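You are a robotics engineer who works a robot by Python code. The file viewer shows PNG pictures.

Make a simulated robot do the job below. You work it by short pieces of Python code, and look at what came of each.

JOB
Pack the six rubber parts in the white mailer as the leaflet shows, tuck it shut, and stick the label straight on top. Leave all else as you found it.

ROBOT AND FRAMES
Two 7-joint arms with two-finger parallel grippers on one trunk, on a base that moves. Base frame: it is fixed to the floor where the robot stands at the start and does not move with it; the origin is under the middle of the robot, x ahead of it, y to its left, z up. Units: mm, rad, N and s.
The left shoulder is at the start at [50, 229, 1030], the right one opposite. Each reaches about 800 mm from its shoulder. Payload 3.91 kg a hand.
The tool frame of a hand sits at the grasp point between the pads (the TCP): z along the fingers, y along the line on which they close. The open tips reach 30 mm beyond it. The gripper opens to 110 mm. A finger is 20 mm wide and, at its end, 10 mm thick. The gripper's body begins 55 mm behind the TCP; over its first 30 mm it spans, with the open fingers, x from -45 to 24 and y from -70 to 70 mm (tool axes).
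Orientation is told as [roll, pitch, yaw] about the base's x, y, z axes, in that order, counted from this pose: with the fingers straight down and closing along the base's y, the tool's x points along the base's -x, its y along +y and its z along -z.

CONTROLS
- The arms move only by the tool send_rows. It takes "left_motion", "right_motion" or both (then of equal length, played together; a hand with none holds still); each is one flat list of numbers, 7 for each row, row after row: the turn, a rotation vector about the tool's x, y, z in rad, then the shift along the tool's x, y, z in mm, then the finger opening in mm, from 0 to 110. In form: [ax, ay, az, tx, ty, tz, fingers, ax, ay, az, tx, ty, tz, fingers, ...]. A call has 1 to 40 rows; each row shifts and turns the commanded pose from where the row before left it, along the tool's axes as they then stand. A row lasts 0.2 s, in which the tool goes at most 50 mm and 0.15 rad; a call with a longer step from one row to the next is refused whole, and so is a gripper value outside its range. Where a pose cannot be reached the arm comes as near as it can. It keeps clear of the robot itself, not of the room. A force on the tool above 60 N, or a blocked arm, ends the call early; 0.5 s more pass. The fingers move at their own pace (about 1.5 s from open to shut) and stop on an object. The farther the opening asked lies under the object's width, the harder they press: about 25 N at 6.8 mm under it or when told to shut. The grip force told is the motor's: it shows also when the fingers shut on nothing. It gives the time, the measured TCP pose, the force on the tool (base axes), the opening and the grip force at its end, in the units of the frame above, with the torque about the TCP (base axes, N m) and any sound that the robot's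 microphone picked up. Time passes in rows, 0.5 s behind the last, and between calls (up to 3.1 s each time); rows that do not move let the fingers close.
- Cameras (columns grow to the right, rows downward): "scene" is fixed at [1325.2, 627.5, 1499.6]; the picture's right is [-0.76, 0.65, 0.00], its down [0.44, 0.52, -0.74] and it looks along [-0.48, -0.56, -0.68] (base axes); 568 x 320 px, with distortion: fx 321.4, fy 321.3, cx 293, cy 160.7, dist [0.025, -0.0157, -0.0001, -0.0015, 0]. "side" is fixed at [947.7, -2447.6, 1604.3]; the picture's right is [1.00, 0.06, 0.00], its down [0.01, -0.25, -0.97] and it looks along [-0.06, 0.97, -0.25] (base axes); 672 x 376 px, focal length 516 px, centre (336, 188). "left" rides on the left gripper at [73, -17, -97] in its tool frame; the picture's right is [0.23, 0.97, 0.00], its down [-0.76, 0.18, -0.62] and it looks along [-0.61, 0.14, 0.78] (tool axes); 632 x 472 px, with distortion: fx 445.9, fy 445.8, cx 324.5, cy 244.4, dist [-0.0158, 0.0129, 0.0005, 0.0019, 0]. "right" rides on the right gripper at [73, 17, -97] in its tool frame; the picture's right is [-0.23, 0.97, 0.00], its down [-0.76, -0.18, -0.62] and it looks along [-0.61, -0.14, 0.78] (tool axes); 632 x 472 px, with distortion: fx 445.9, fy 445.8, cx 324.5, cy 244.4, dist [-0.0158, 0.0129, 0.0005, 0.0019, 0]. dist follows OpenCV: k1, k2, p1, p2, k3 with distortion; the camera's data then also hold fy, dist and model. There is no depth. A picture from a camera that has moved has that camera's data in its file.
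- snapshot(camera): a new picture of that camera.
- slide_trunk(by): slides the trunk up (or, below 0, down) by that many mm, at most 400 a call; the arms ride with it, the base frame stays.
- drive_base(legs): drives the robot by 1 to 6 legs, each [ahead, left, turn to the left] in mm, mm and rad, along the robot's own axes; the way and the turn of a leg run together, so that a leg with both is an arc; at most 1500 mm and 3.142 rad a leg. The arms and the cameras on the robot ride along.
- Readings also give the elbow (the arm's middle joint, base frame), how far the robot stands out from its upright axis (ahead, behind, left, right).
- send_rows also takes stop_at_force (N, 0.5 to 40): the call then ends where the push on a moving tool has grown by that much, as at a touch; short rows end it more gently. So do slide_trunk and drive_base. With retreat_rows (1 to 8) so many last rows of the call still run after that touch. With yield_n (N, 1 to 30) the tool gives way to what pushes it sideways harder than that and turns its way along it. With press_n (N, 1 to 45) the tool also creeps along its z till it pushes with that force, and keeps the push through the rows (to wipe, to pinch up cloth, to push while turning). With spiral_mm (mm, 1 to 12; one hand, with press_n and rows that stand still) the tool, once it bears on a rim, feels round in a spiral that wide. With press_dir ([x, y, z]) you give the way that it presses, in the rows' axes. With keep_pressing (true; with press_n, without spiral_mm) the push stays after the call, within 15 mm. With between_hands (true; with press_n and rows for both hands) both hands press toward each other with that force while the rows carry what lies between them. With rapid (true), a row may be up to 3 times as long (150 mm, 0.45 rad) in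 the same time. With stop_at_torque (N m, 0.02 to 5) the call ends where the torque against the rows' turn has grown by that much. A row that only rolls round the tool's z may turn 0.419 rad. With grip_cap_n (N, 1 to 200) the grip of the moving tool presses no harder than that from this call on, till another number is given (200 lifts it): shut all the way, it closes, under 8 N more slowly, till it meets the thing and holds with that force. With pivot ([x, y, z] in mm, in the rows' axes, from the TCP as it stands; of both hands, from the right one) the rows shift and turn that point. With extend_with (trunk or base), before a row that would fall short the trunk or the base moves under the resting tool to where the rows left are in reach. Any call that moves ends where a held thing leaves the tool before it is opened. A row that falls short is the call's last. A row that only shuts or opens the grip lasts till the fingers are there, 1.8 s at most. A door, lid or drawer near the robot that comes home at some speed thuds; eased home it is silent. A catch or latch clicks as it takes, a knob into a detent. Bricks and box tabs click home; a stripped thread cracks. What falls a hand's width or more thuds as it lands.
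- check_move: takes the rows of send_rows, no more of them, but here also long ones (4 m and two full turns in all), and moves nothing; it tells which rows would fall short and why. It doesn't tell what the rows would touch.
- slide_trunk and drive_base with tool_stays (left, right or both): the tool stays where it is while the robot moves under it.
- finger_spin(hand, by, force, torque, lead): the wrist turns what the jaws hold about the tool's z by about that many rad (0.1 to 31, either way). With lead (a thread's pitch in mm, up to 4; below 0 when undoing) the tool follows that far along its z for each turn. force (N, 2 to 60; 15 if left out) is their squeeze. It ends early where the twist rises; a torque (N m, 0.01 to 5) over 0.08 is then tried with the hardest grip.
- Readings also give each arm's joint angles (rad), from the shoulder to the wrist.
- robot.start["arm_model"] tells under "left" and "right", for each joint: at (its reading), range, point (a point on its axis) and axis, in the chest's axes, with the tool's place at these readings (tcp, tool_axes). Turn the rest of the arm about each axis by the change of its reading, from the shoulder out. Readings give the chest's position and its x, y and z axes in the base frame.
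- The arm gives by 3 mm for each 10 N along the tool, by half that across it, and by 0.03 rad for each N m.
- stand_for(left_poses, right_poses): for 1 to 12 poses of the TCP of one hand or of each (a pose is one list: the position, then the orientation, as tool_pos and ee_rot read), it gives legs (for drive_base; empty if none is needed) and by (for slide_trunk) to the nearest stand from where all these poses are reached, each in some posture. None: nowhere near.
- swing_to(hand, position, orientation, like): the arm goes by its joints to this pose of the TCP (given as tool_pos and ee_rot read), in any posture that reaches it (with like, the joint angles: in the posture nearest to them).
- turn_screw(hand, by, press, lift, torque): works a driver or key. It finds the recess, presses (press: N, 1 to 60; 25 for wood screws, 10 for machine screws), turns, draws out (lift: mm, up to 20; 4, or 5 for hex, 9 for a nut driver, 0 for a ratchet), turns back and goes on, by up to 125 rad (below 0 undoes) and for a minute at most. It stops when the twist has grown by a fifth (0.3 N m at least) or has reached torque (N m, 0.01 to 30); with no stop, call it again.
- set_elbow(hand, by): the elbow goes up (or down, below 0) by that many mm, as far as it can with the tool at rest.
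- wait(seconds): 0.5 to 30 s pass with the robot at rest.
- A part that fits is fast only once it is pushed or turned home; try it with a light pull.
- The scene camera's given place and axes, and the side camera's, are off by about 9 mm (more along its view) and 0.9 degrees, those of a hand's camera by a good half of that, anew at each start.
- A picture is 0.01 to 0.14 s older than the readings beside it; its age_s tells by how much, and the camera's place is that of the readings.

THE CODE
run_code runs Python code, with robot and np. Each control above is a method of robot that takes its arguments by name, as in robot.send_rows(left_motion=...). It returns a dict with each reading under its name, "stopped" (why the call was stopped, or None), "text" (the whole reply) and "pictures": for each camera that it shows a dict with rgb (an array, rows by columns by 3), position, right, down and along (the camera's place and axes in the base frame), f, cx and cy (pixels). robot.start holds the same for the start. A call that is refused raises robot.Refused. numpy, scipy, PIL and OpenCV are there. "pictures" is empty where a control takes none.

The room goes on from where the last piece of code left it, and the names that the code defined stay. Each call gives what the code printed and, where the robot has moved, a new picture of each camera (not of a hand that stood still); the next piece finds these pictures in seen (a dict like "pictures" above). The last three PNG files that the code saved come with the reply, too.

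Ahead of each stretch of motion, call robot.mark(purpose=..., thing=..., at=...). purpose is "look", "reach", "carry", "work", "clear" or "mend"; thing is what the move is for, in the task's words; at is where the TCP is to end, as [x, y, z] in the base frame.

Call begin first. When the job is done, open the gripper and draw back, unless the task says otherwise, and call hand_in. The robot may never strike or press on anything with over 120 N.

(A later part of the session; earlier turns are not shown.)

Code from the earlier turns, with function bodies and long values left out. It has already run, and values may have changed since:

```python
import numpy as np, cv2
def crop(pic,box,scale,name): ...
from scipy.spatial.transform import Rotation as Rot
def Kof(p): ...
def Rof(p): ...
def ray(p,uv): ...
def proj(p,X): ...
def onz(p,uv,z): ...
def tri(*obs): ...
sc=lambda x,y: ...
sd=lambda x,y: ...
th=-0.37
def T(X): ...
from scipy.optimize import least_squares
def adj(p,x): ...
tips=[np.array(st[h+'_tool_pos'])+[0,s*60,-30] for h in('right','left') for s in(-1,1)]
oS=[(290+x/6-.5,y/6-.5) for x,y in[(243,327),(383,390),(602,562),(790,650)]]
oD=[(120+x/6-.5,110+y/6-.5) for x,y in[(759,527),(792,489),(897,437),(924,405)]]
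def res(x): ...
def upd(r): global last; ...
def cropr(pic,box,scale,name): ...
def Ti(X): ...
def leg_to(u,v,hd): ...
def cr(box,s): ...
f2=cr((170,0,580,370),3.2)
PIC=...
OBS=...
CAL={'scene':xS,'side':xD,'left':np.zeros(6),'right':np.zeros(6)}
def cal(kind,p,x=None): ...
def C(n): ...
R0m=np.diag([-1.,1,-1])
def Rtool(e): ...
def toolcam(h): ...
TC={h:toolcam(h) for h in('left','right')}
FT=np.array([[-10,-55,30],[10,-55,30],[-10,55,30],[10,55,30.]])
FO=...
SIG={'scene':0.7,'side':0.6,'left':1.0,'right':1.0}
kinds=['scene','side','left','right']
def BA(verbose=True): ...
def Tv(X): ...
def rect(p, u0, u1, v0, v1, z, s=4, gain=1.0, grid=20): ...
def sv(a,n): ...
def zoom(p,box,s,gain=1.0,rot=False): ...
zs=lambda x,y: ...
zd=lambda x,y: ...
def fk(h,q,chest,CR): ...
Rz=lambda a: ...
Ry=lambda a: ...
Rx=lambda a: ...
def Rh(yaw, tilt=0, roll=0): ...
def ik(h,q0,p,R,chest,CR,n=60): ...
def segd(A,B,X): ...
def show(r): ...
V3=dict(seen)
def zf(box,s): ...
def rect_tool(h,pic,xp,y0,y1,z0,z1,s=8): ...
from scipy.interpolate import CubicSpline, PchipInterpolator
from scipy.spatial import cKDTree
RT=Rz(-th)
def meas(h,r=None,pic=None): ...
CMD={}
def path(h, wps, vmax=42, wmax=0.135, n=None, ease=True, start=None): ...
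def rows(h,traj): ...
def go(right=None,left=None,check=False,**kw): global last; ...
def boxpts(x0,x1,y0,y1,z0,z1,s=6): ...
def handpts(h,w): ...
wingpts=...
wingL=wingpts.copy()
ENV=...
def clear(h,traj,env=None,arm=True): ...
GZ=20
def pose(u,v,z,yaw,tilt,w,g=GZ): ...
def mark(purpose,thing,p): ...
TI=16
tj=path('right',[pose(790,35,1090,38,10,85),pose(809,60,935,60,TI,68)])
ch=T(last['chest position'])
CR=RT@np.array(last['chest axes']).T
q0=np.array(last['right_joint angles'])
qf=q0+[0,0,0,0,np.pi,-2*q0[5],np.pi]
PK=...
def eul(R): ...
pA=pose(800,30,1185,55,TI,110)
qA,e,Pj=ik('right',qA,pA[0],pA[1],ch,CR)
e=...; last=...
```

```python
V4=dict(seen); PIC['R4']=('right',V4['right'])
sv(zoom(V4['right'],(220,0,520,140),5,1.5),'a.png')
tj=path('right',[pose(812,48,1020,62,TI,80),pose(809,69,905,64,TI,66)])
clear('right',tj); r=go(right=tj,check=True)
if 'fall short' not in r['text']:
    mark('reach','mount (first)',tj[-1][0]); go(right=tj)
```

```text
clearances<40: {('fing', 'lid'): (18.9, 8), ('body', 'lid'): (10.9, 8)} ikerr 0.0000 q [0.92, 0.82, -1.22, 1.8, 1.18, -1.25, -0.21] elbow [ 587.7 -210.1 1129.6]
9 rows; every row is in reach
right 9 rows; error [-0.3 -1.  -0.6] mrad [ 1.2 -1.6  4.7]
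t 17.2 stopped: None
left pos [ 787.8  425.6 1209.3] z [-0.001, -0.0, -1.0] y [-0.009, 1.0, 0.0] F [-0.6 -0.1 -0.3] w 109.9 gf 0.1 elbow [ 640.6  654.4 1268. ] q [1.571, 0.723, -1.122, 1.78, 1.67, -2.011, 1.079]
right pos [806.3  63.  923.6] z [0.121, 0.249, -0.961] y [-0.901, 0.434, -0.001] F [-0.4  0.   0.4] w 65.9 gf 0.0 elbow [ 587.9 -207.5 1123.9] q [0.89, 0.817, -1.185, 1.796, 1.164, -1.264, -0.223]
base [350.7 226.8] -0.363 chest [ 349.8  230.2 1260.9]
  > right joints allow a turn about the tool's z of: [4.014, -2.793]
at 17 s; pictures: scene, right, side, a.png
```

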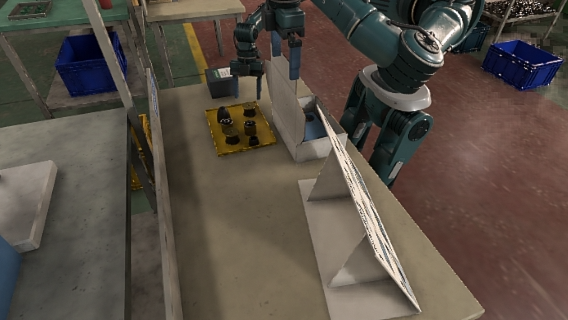

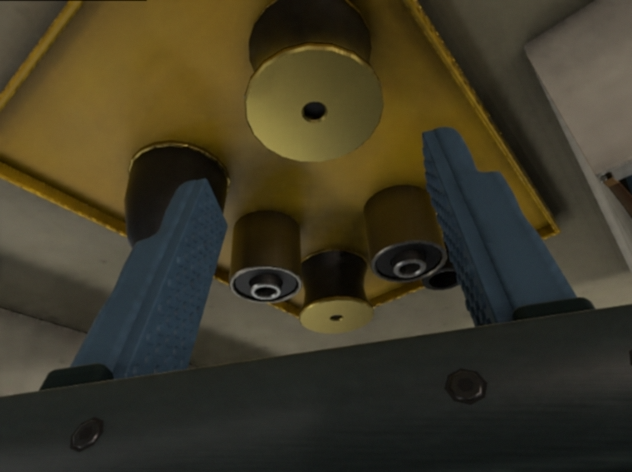

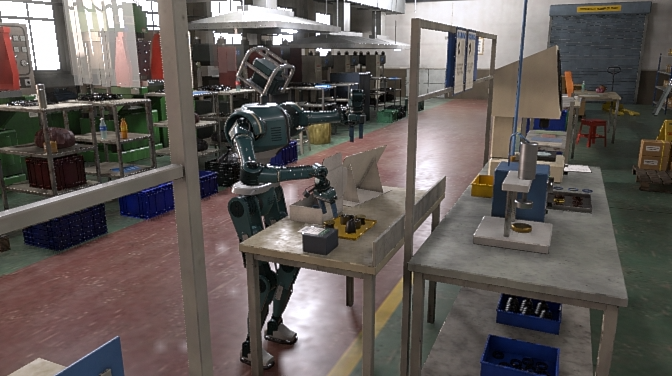

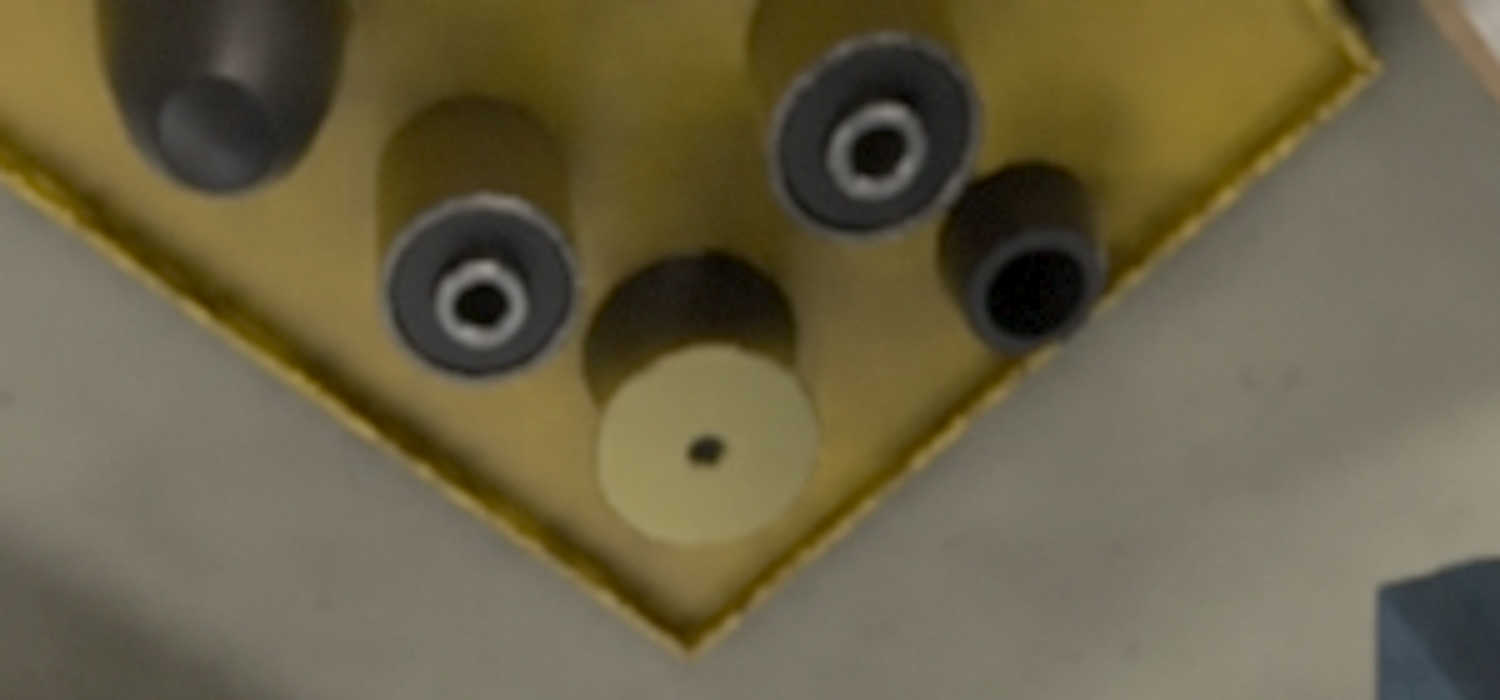

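```python
V5=dict(seen); PIC['R5']=('right',V5['right'])
sv(zoom(V5['right'],(220,20,480,180),5,1.4),'a.png')
sv(zoom(V5['right'],(220,180,480,350),5,1.5),'b.png')
sv(zoom(V5['right'],(480,20,632,260),5,1.5),'c.png')
```

```text
at 17 s; pictures: a.png, b.png, c.png
```

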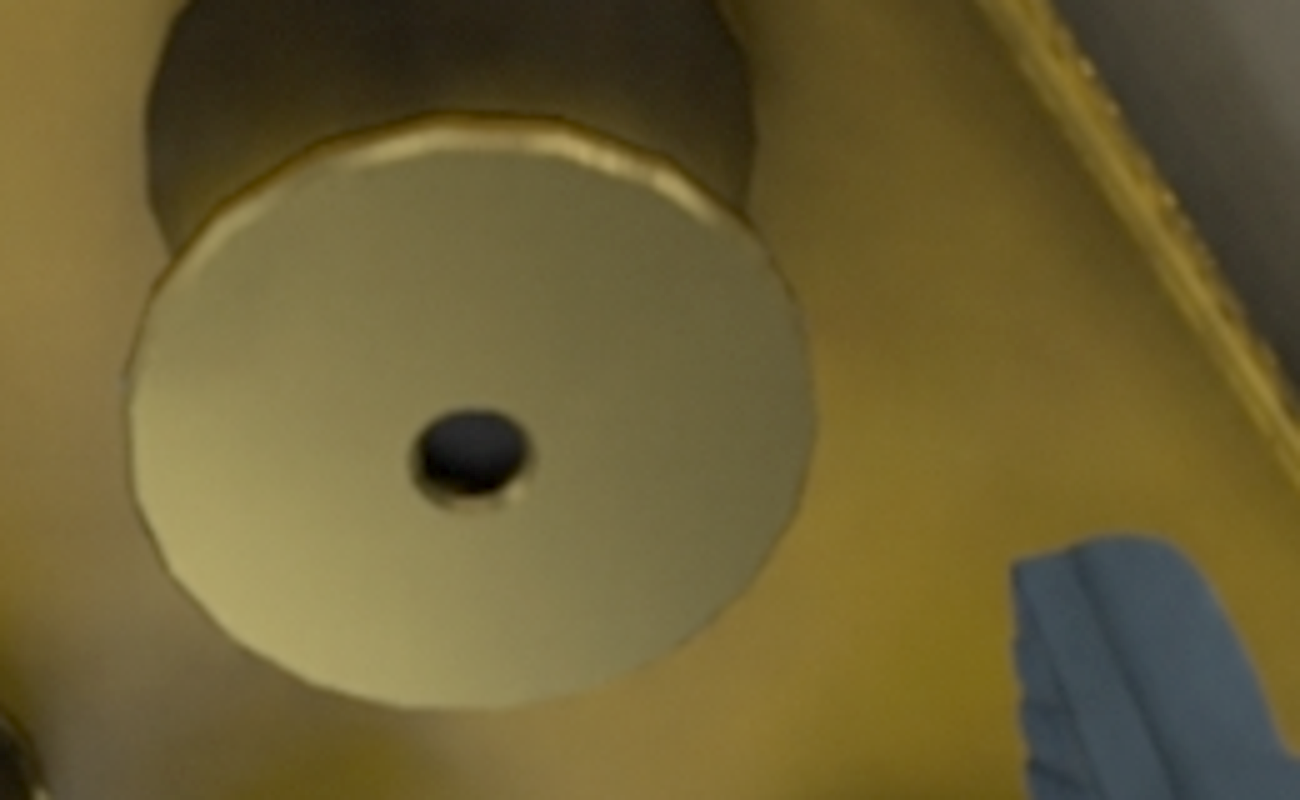

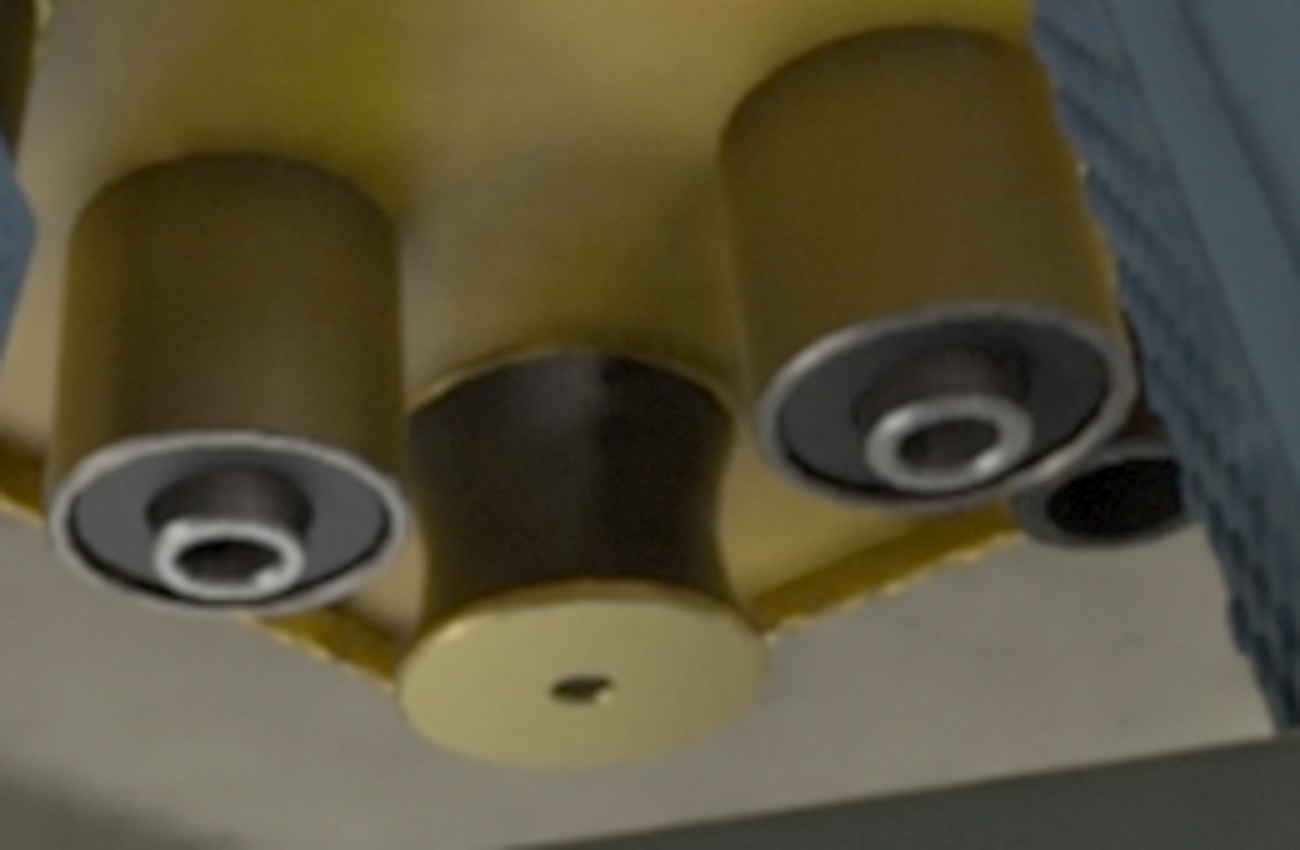

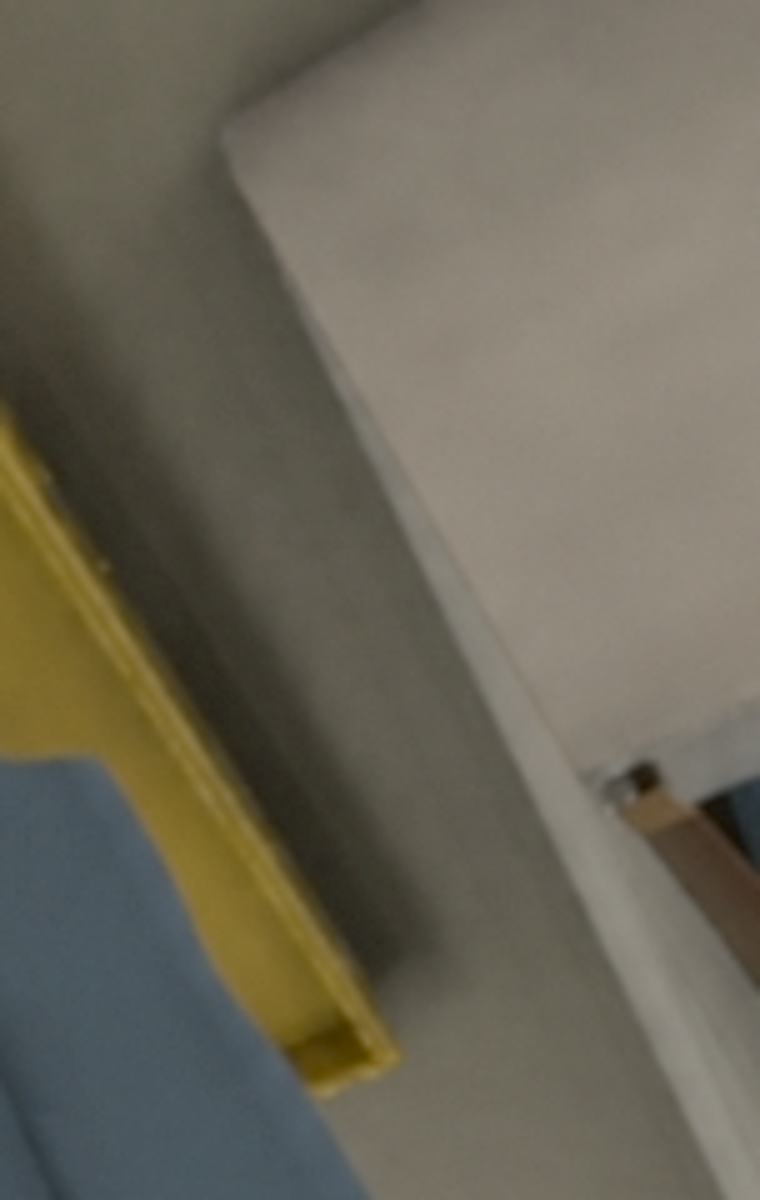

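```python
a4=zf((220,0),5); a5=zf((220,20),5); b5=zf((220,180),5); c5=zf((480,20),5)
OBS['mountRtop']['R5']=a5(473,461)
OBS['mountLtop'].update(R4=a4(706,451),R5=b5(583,690))
OBS['bushNtop'].update(R4=a4(878,149),R5=b5(949,443)); OBS['bushFtop'].update(R4=a4(481,303),R5=b5(229,558))
OBS['stoptop']['R4']=a4(218,133); OBS['trayFL']['R4']=a4(689,657)
OBS['trayNL']={'R4':a4(1380,66),'R5':c5(398,1058),'S':zs(1070,650)}
OBS['foottop']={'R4':a4(1037,290),'R5':b5(1128,494),'S':zs(752,600)}
OBS['BRbot']={'R5':c5(222,135),'D':sd(511,520)}
NU={}
def C(n):
    k,p=PIC[n]; q=cal(k,p)
    if n in NU: q=adj(q,NU[n])
    return q
def BA(verbose=True):
    from scipy.sparse import lil_matrix
    names=[k for k in OBS if len(OBS[k])>1]; X0=np.array([tri(*[(C(n),uv) for n,uv in OBS[k].items()])[0] for k in names])
    hp=[n for n in PIC if PIC[n][0] in('left','right')]; nh=len(hp); sc6=np.array([.01,.01,.01,1,1,1])
    idxs={n:[i for i,k in enumerate(names) if n in OBS[k]] for n in PIC}; ob={n:np.array([OBS[names[i]][n] for i in idxs[n]]) for n in PIC}
    def unpack(x): return {k:x[6*i:6*i+6]*sc6 for i,k in enumerate(kinds)},x[24:27],{n:x[27+6*i:33+6*i]*sc6 for i,n in enumerate(hp)},x[27+6*nh:].reshape(-1,3)
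    def rs(x,rep=False):
        c,fg,nu,X=unpack(x); r=[]; cams={}
        for n,(k,p) in PIC.items():
            q=cal(k,p,c[k]); q=adj(q,nu[n]) if n in nu else q; cams[n]=q
            if not idxs[n]: continue
            e=proj(q,X[idxs[n]])-ob[n]; r.append((e/SIG[k]).ravel())
            if rep:
                b={names[i]:np.round(q_,1).tolist() for i,q_ in zip(idxs[n],e) if np.linalg.norm(q_)>1.5}
                if b: print(n,b)
        r.append(((proj(cams['S'],tips)-oS)/0.6).ravel()); r.append(((proj(cams['D'],tips)-oD)/0.5).ravel())
        F=np.sign(FT)*(np.array([10,55,30])+fg)
        for h in FO: r.append(((proj(cal(h,TC[h],c[h]),F)-FO[h])/1.0).ravel())
        for k in kinds:
            sr,sp=(0.01,7) if k in('scene','side') else (0.006,4)
            r.append(c[k][:3]/sr); r.append(c[k][3:]/sp)
        for n in hp: r.append(nu[n][:3]/0.0008); r.append(nu[n][3:]/0.6)
        r.append(fg/0.7); return np.concatenate(r)
    x0=np.concatenate([np.concatenate([CAL[k]/sc6 for k in kinds]),np.zeros(3),np.concatenate([NU.get(n,np.zeros(6))/sc6 for n in hp]),X0.ravel()])
    so=least_squares(rs,x0,loss='soft_l1',f_scale=1.5,max_nfev=15); c,fg,nu,X=unpack(so.x)
    if verbose:
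        rs(so.x,True); print('fg',fg)
        for k in kinds: print(k,c[k][:3]*1000,c[k][3:])
    CAL.update(c); NU.update(nu); return dict(zip(names,X))
SIG.update(left=0.7,right=0.7)
PT=BA()
for k,X in PT.items(): print(k,T(X))
sv(rect(C('R5'),770,850,30,110,T(PT['mountRtop'])[2],10,1.4,10),'a.png')
sv(rect(C('R5'),770,940,30,240,826,6,1.6,10),'b.png')
```

```text
S {'blkFL': [2.6, 0.5]}
fg [-0.3  0.6  0. ]
scene [ -1.7 -13.3   2.9] [-1.9 12.5 16.5]
side [3.7 2.7 3.1] [-6.8  0.5 -2.4]
left [-0.9 -2.  -9.3] [ 1.4 -1.5  8.8]
right [8.7 2.4 0.3] [ 3.  -2.   2.7]
foamBL [719.8 356.1 839.7]
M1 [689.7 322.  827.6]
M2 [689.5 254.  829.4]
ST [690.9 186.7 828.6]
BR [623.8 185.4 826.5]
FLtop [566.1 377.4 898.8]
FLbot [566.4 377.1 825.1]
FRtop [570.4 128.7 898. ]
FRbot [568.6 128.4 824.3]
lidTL [ 734.2  368.4 1062.1]
lidTR [ 737.7  139.8 1061.2]
wingR [ 738.    74.6 1030.7]
trayNR [766.   -2.3 833.4]
trayFR [967.3  -2.3 829.5]
mountRtop [808.   69.6 864.6]
leafTR [ 716.7  459.5 1085.5]
leafBL [645.8 898.  826.1]
labNL [ 782.8 -109.2  894. ]
blkFL [922.5 -87.9 893. ]
mountLtop [902.6 205.9 864.7]
bushNtop [833.5 180.9 868. ]
bushFtop [906.3 144.3 868. ]
stoptop [905.1  79.9 881.8]
trayFL [962.7 267.3 831.4]
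labNR [ 783.7 -185.2  896.1]
labFL [ 896.5 -107.2  896. ]
trayNL [764.8 265.5 831.6]
foottop [837.1 242.1 846.6]
BRbot [739.7 125.4 826.6]
at 17 s; pictures: a.png, b.png
```

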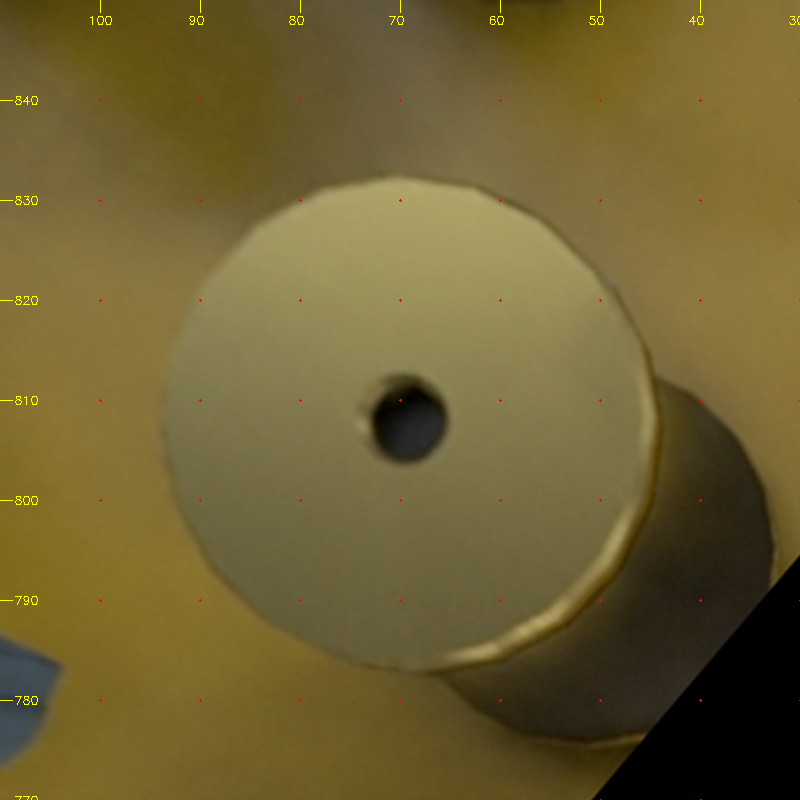

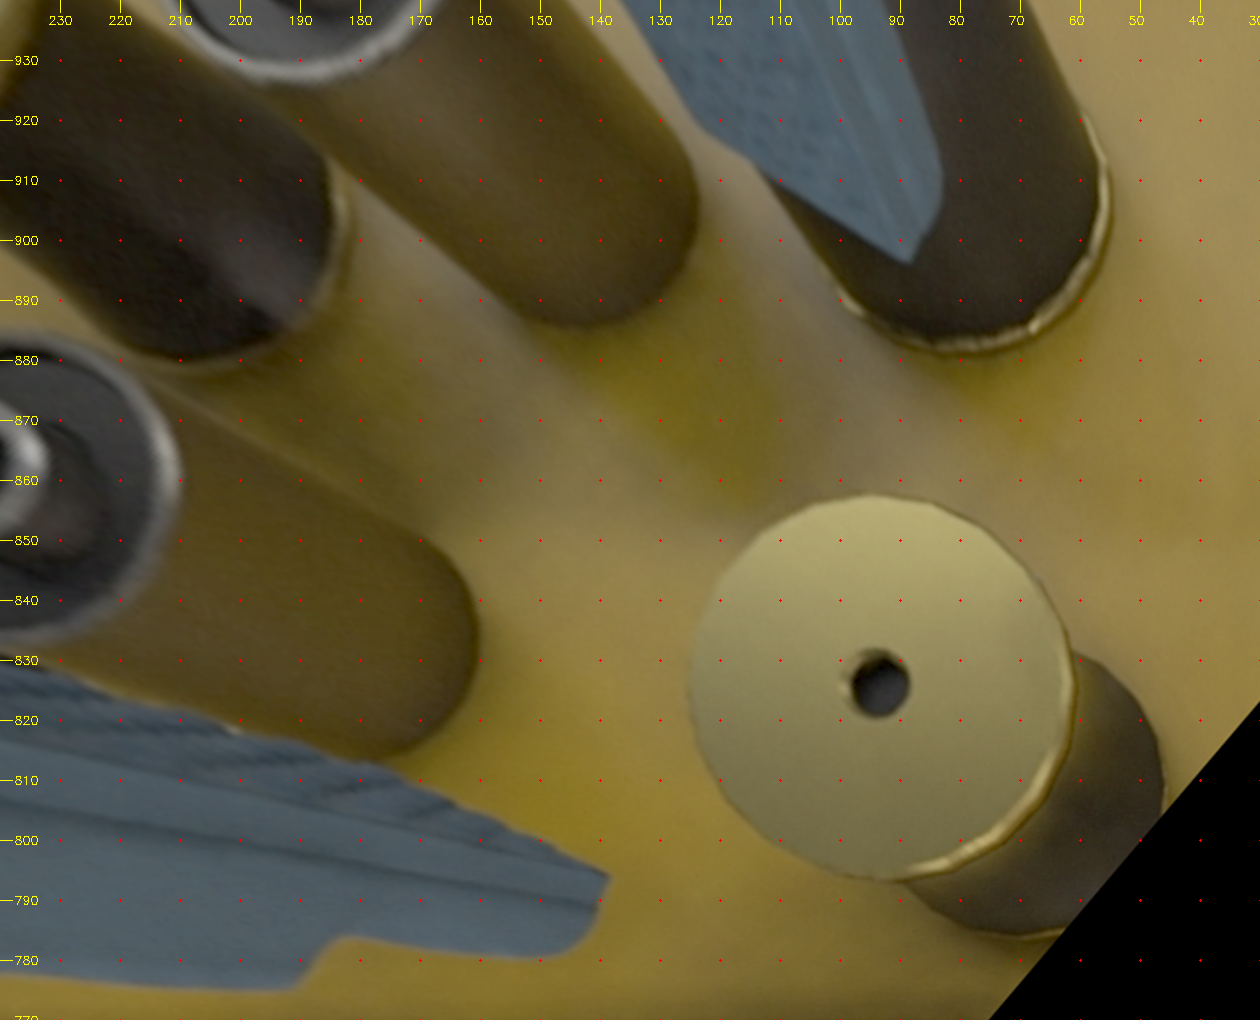

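```python
def hold(h,w,n=1): return [(CMD[h][0],CMD[h][1],w)]*n
tj=path('right',[pose(808.2,69.8,857.5,64,TI,62)],vmax=25)
tj+=[(tj[-1][0],tj[-1][1],38.)]
mark('reach','mount (first)',tj[-1][0]); r=go(right=tj)
```

```text
right 5 rows; error [ 0.8 -0.5 -0.1] mrad [ 1.2 -1.6  4.7]
t 19.1 stopped: None
left pos [ 787.7  425.6 1209.3] z [-0.001, -0.0, -1.0] y [-0.009, 1.0, 0.0] F [-0.7  0.2 -0.3] w 109.9 gf 0.0 elbow [ 641.4  654.  1269.4] q [1.574, 0.721, -1.121, 1.777, 1.674, -2.012, 1.08]
right pos [806.6  64.3 876.6] z [0.121, 0.249, -0.961] y [-0.901, 0.434, -0.001] F [-0.9  1.2  0.4] w 48.3 gf 24.6 elbow [ 583.1 -201.7 1111.2] q [0.846, 0.782, -1.244, 1.707, 1.119, -1.161, -0.253]
base [350.7 226.8] -0.363 chest [ 350.5  230.5 1259.1]
  > right joints allow a turn about the tool's z of: [4.014, -2.793]
at 19 s; pictures: scene, right, side
```

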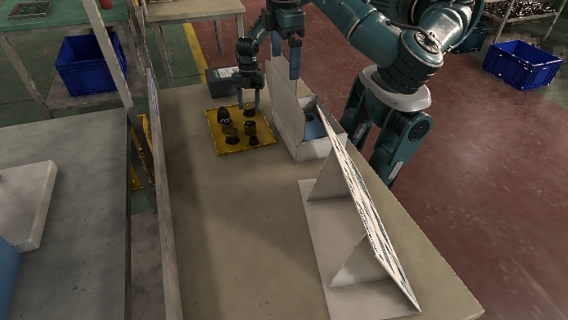

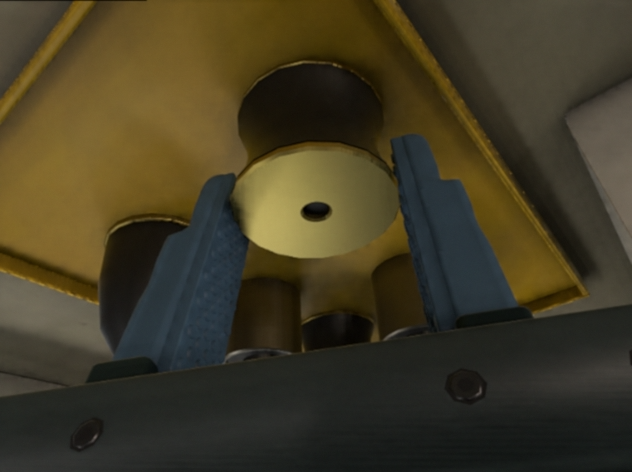

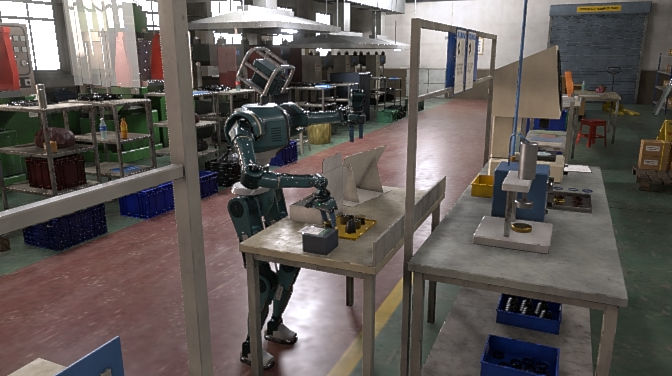

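```python
V6=dict(seen); PIC['R6']=('right',V6['right'])
def inhand(pic,uv,h='right'):
    # point seen at uv, assumed on the plane midway between the pads
    o,v=ray(cal(h,TC[h]),uv); return o,v
sv(zoom(V6['right'],(220,50,420,270),5,1.4),'a.png')
w=38.
tj=path('right',[pose(806,62,915,62,TI,w),pose(765,-8,962,40,TI,w),pose(680,20,970,14,TI,w),pose(648,150,968,1,TI,w),pose(664,295,955,0.7,TI,w),pose(682,321,912,0.7,TI,w)])
clear('right',tj); r=go(right=tj,check=True)
for p,R,w_ in tj: print(p+GZ*R[:,2],end=' ')
```

```text
clearances<40: {('fing', 'lid'): (32.1, 0), ('body', 'lid'): (9.9, 0), ('fing', 'walls'): (17.2, 17)} ikerr 0.0052 q [0.85, -0.0, -1.44, 1.79, 0.58, -1.82, 1.58] elbow [ 636.6   25.5 1055.8]
18 rows; every row is in reach
[808.1  69.6 867.8] [807.2  66.1 898.4] [800.5  46.6 932.6] [787.1  16.2 949.7] [772.   -4.9 959.6] [752.7  -7.3 964.2] [727.3  -2.1 967.2] [700.    7.4 969.3] [676.1  25.1 970. ] [661.2  63.  969.6] [652.4 103.3 969. ] [648.1 144.4 968.1] [649.1 185.9 966.8] [652.5 227.2 964.5] [658.1 268.1 960.4] [668.2 304.8 947. ] [678.5 317.7 921.1] [682. 321. 912.]
at 19 s; pictures: scene, side, a.png
```

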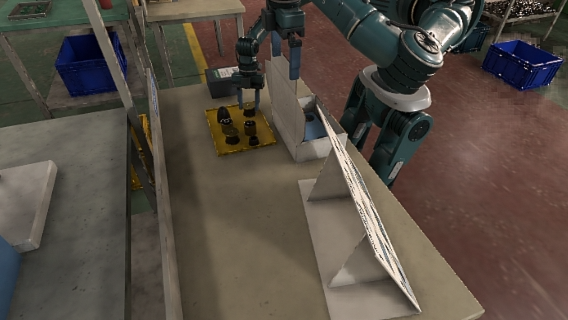

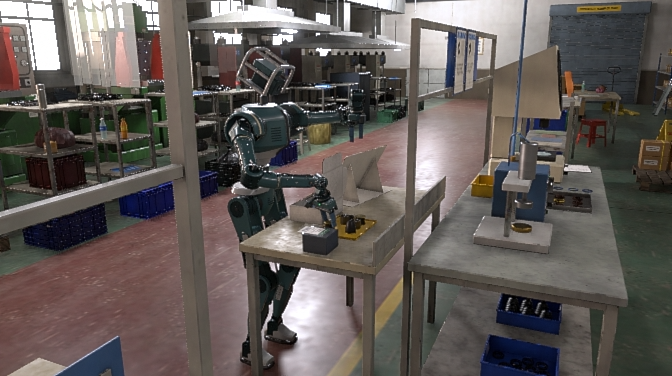

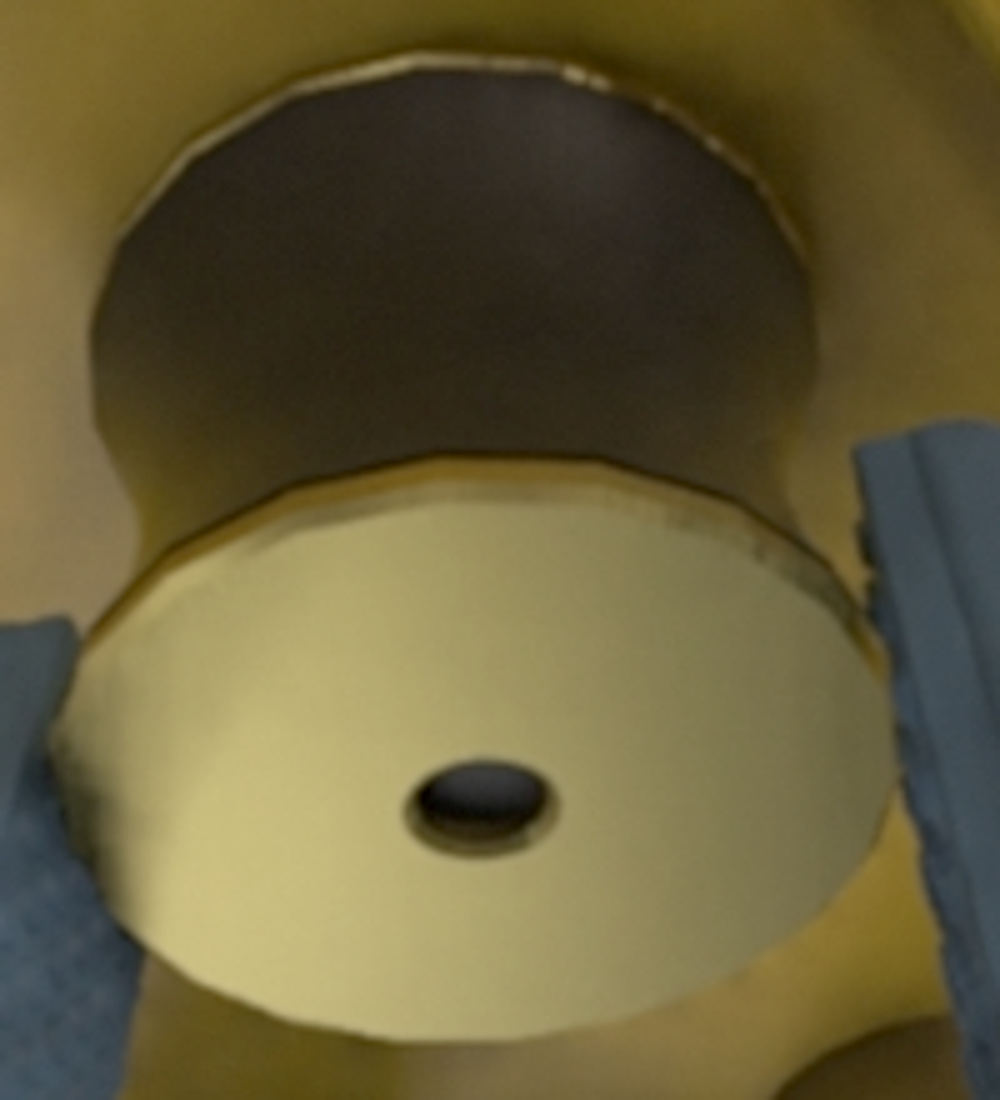

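```python
print(T(onz(C('R6'),zf((220,50),5)(482,808),864.6)))
mark('carry','mount (first)',tj[-1][0]); r=go(right=tj)
```

```text
[806.9  65.8 864.6]
right 18 rows; error [1.1 1.3 0.7] mrad [ 2.9 -0.7  0.6]
t 23.1 stopped: None
left pos [ 787.8  425.6 1209.3] z [-0.001, -0.0, -1.0] y [-0.009, 1.0, 0.0] F [ 0.4 -0.1  0.4] w 109.9 gf 0.1 elbow [ 641.4  654.  1269.4] q [1.576, 0.721, -1.121, 1.777, 1.674, -2.014, 1.08]
right pos [677.6 322.2 931.9] z [0.276, 0.006, -0.961] y [-0.013, 1.0, 0.003] F [ 0.2 -0.3 -1. ] w 48.3 gf 24.9 elbow [ 679.9   25.3 1117.2] q [1.107, 0.002, -1.662, 1.785, 0.822, -1.646, 1.785]
base [350.7 226.8] -0.363 chest [ 350.6  230.5 1258.8]
  > right joints allow a turn about the tool's z of: [1.745, -5.061]
at 23 s; pictures: scene, right, side
```

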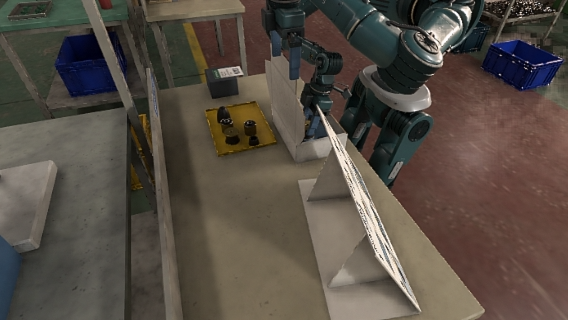

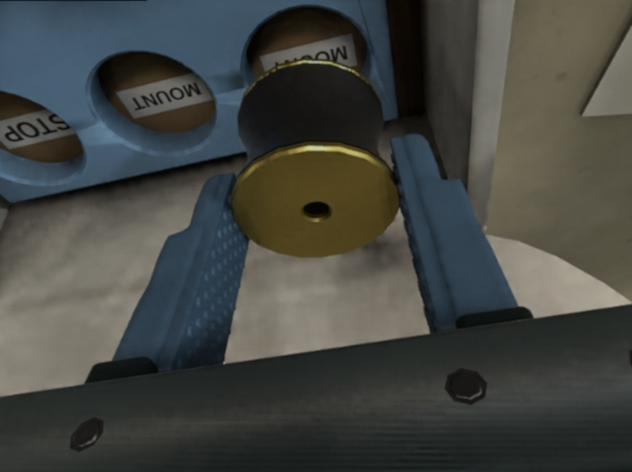

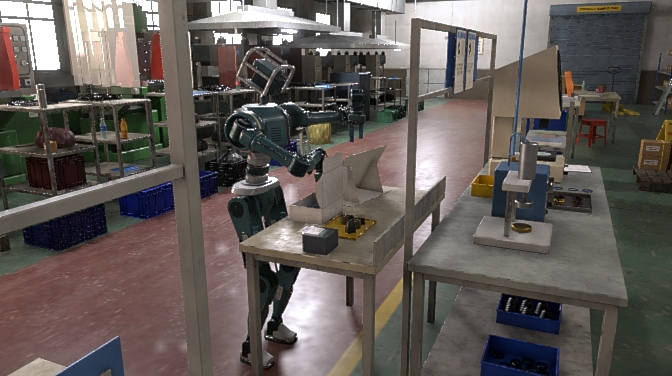

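```python
V7=dict(seen); PIC['R7']=('right',V7['right'])
sv(zoom(V7['right'],(0,0,260,220),5,1.5),'a.png')
sv(zoom(V7['right'],(220,0,480,270),5,1.5),'b.png')
sv(rect(C('R7'),640,750,140,390,840,6,1.5,10),'c.png')
```

```text
at 23 s; pictures: a.png, b.png, c.png
```

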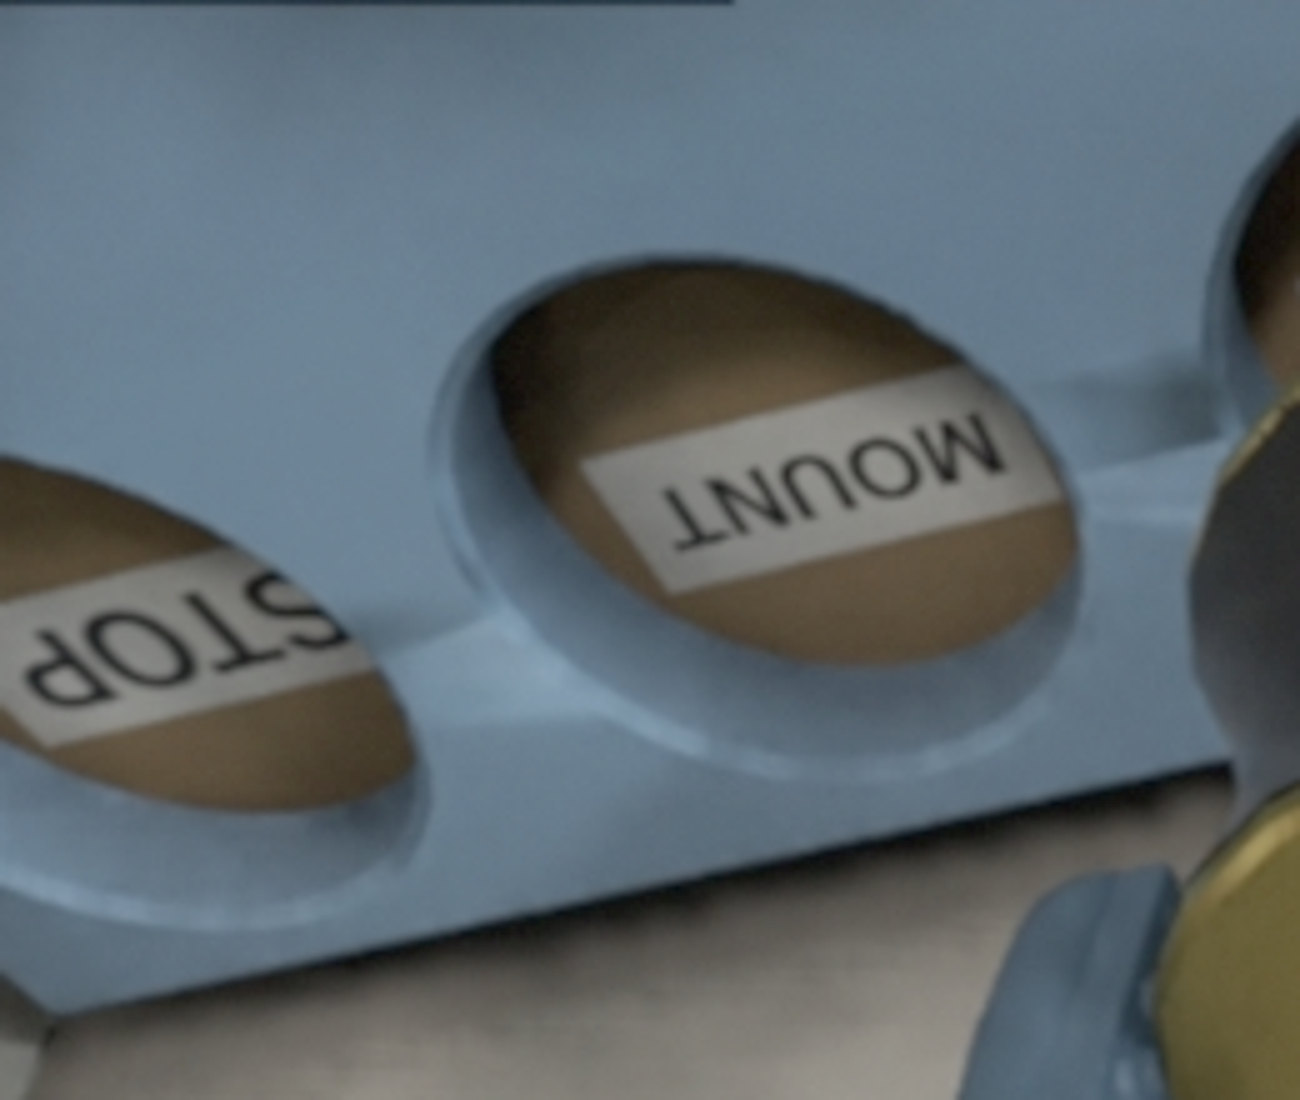

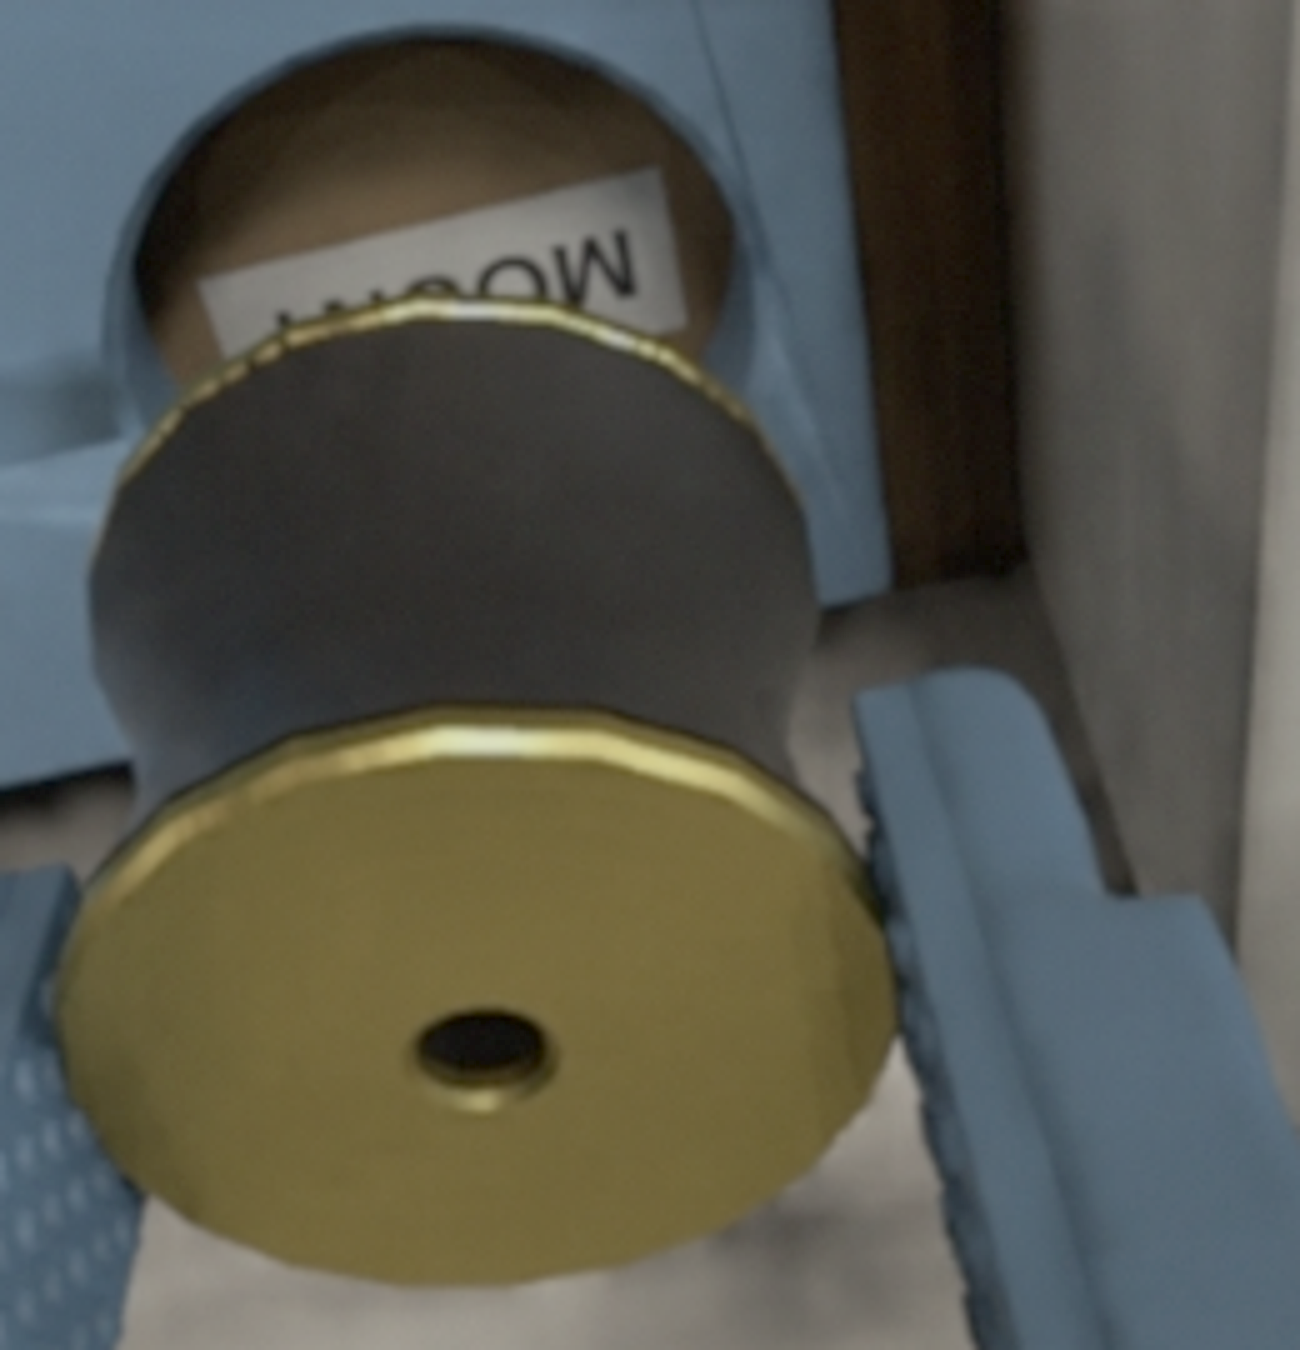

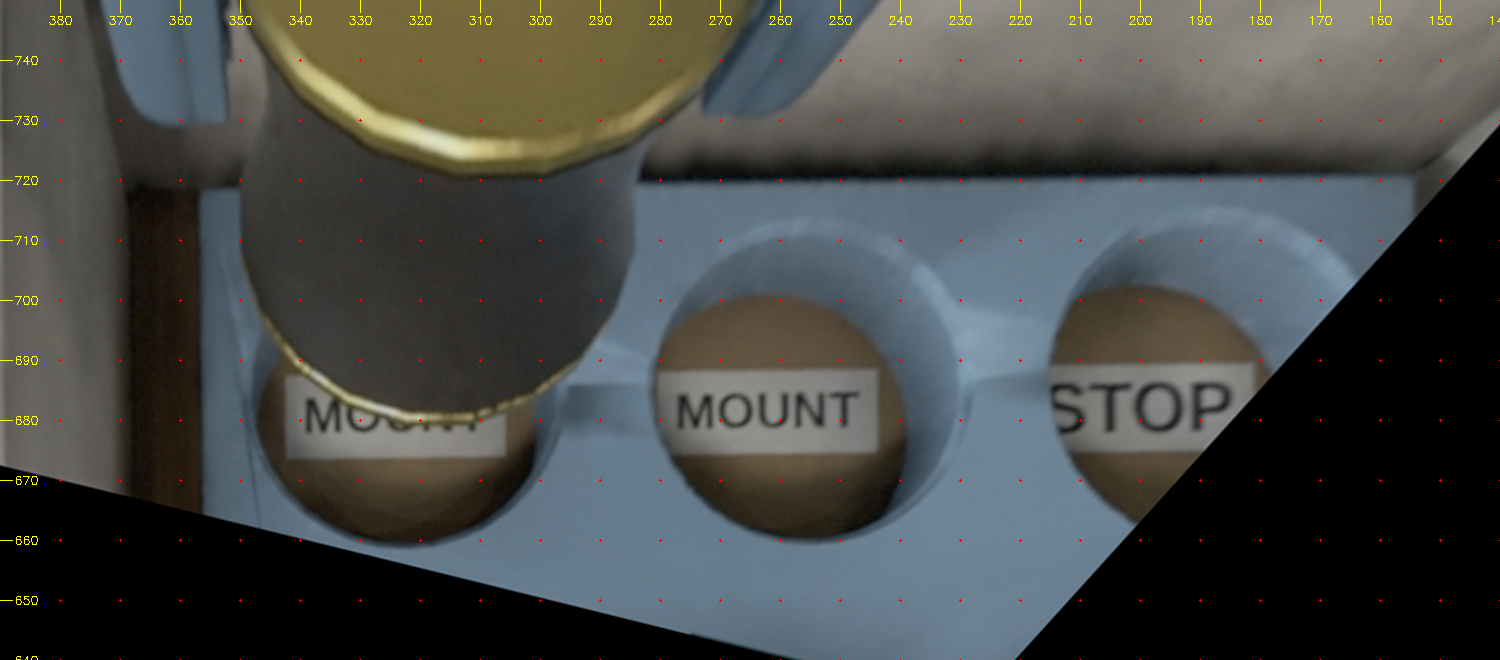

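```python
a7=zf((0,0),5); b7=zf((220,0),5)
OBS['foamBL']['R7']=b7(892,588); OBS['foamBR']={'R7':a7(50,1017),'R2':f2(957,573)}
OBS['M2']['R7']=a7(836,482); OBS['M1']['R7']=b7(445,305)
PT=BA()
for k in('foamBL','foamBR','M1','M2','ST','BR','mountRtop'): print(k,T(PT[k]))
def circ_res(cam,uvs,c,n,r):
    out=[]
    for uv in uvs:
        o,v=ray(cam,uv); X=o+v*((c-o)@n)/(v@n); out.append(np.linalg.norm(X-c)-r)
    return np.array(out)
top=[b7(*p) for p in[(55,1010),(120,1170),(260,1255),(400,1283),(520,1283),(650,1257),(780,1190),(860,1110),(897,1020)]]
bot=[b7(*p) for p in[(90,580),(115,485),(190,395),(290,330),(420,297),(545,300),(660,345),(745,405),(803,495)]]
up_t=Rh(0,TI).T@[0,0,1.]
camt=cal('right',TC['right'])
for dia in(48.3,49,50):
    def f(x):
        n=Rot.from_rotvec([x[3],x[4],0]).apply(up_t); c=x[:3]
        return np.r_[circ_res(camt,top,c,n,dia/2-.4),circ_res(camt,bot,c-n*x[5],n,dia/2),(proj(camt,c)[0]-b7(483,1060))/3,x[3:5]/0.02]
    s=least_squares(f,[0,0,13,0,0,38]); x=s.x; n=Rot.from_rotvec([x[3],x[4],0]).apply(up_t)
    print(dia,x[:3],np.degrees(x[3:5]),x[5],'rms',np.sqrt(np.mean(s.fun**2)).round(2),'top rel G',Rh(0,TI)@(x[:3]-[0,0,GZ]),'base rel G',Rh(0,TI)@(x[:3]-n*x[5]-[0,0,GZ]))
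print('cam7',T(C('R7')['position'])-CMD['right'][1]@camt['position']-CMD['right'][0])
```

```text
R1 {'FRbot': [1.6, 0.2]}
S {'blkFL': [2.6, 0.5]}
fg [-0.3  0.5  0. ]
scene [ -2.1 -13.5   4. ] [-1.6 13.  15.9]
side [3.6 2.9 2.4] [-6.1 -0.  -3. ]
left [-1.8 -3.1 -9.5] [ 1.2 -1.4  9. ]
right [7.7 2.  0.7] [ 2.9 -1.9  2.9]
foamBL [719.9 356.6 838.3]
foamBR [722.6 151.5 838.3]
M1 [689.4 322.3 826.6]
M2 [691.5 255.3 825.1]
ST [691.  186.9 827.5]
BR [623.8 185.6 825.4]
mountRtop [808.   69.8 864.1]
48.3 [ 1.8  0.4 11.5] [-0.2  0.1] 37.260816881250655 rms 0.14 top rel G [-4.1  0.4  7.7] base rel G [ -4.1   0.5 -29.5]
49 [ 0.8  0.2 13. ] [-0.2  0.1] 37.80389460104754 rms 0.14 top rel G [-2.7  0.2  6.5] base rel G [ -2.7   0.3 -31.3]
50 [-0.7 -0.3 15.2] [-0.2  0.1] 38.57965869443592 rms 0.14 top rel G [-0.7 -0.3  4.8] base rel G [ -0.7  -0.1 -33.8]
cam7 [-0.3  1.1  0.2]
at 23 s; pictures: none, as the robot has not moved
```

```python
YB=0.7
tj=path('right',[pose(689,321.4,885,YB,TI,w),pose(689.5,321.4,872,YB,TI,w),pose(689.5,321.4,854.5,YB,TI,w)],vmax=8)
mark('carry','mount (first)',tj[-1][0]); r=go(right=tj,stop_at_force=4)
p,R=meas('right'); print('G',p+GZ*R[:,2])
```

```text
right 10 rows; error [ 0.7  0.  18.7] mrad [ 4.8 -0.7  1.2]
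t 25.7 stopped: stopped in row 8 (right hand): the force on the tool changed by as much as was asked; the commanded pose now lies on the row's line, as far along as the tool got
left pos [ 787.7  425.6 1209.3] z [-0.001, -0.0, -1.0] y [-0.009, 1.0, 0.0] F [-0.1  0.1 -0.2] w 109.9 gf 0.1 elbow [ 641.4  654.  1269.4] q [1.576, 0.721, -1.121, 1.777, 1.674, -2.014, 1.08]
right pos [684.7 321.4 892.4] z [0.276, 0.008, -0.961] y [-0.013, 1.0, 0.005] F [ 0.   0.2 -0.7] w 48.3 gf 25.0 elbow [ 670.    23.1 1101.1] q [1.049, 0.007, -1.709, 1.698, 0.757, -1.559, 1.751]
base [350.7 226.8] -0.363 chest [ 350.5  230.4 1258.8]
  > right joints allow a turn about the tool's z of: [1.745, -5.061]
  > stopped in row 8 (right hand): the force on the tool changed by as much as was asked; the commanded pose now lies on the row's line, as far along as the tool got
G [690.3 321.5 873.2]
at 26 s; pictures: scene, right, side
```

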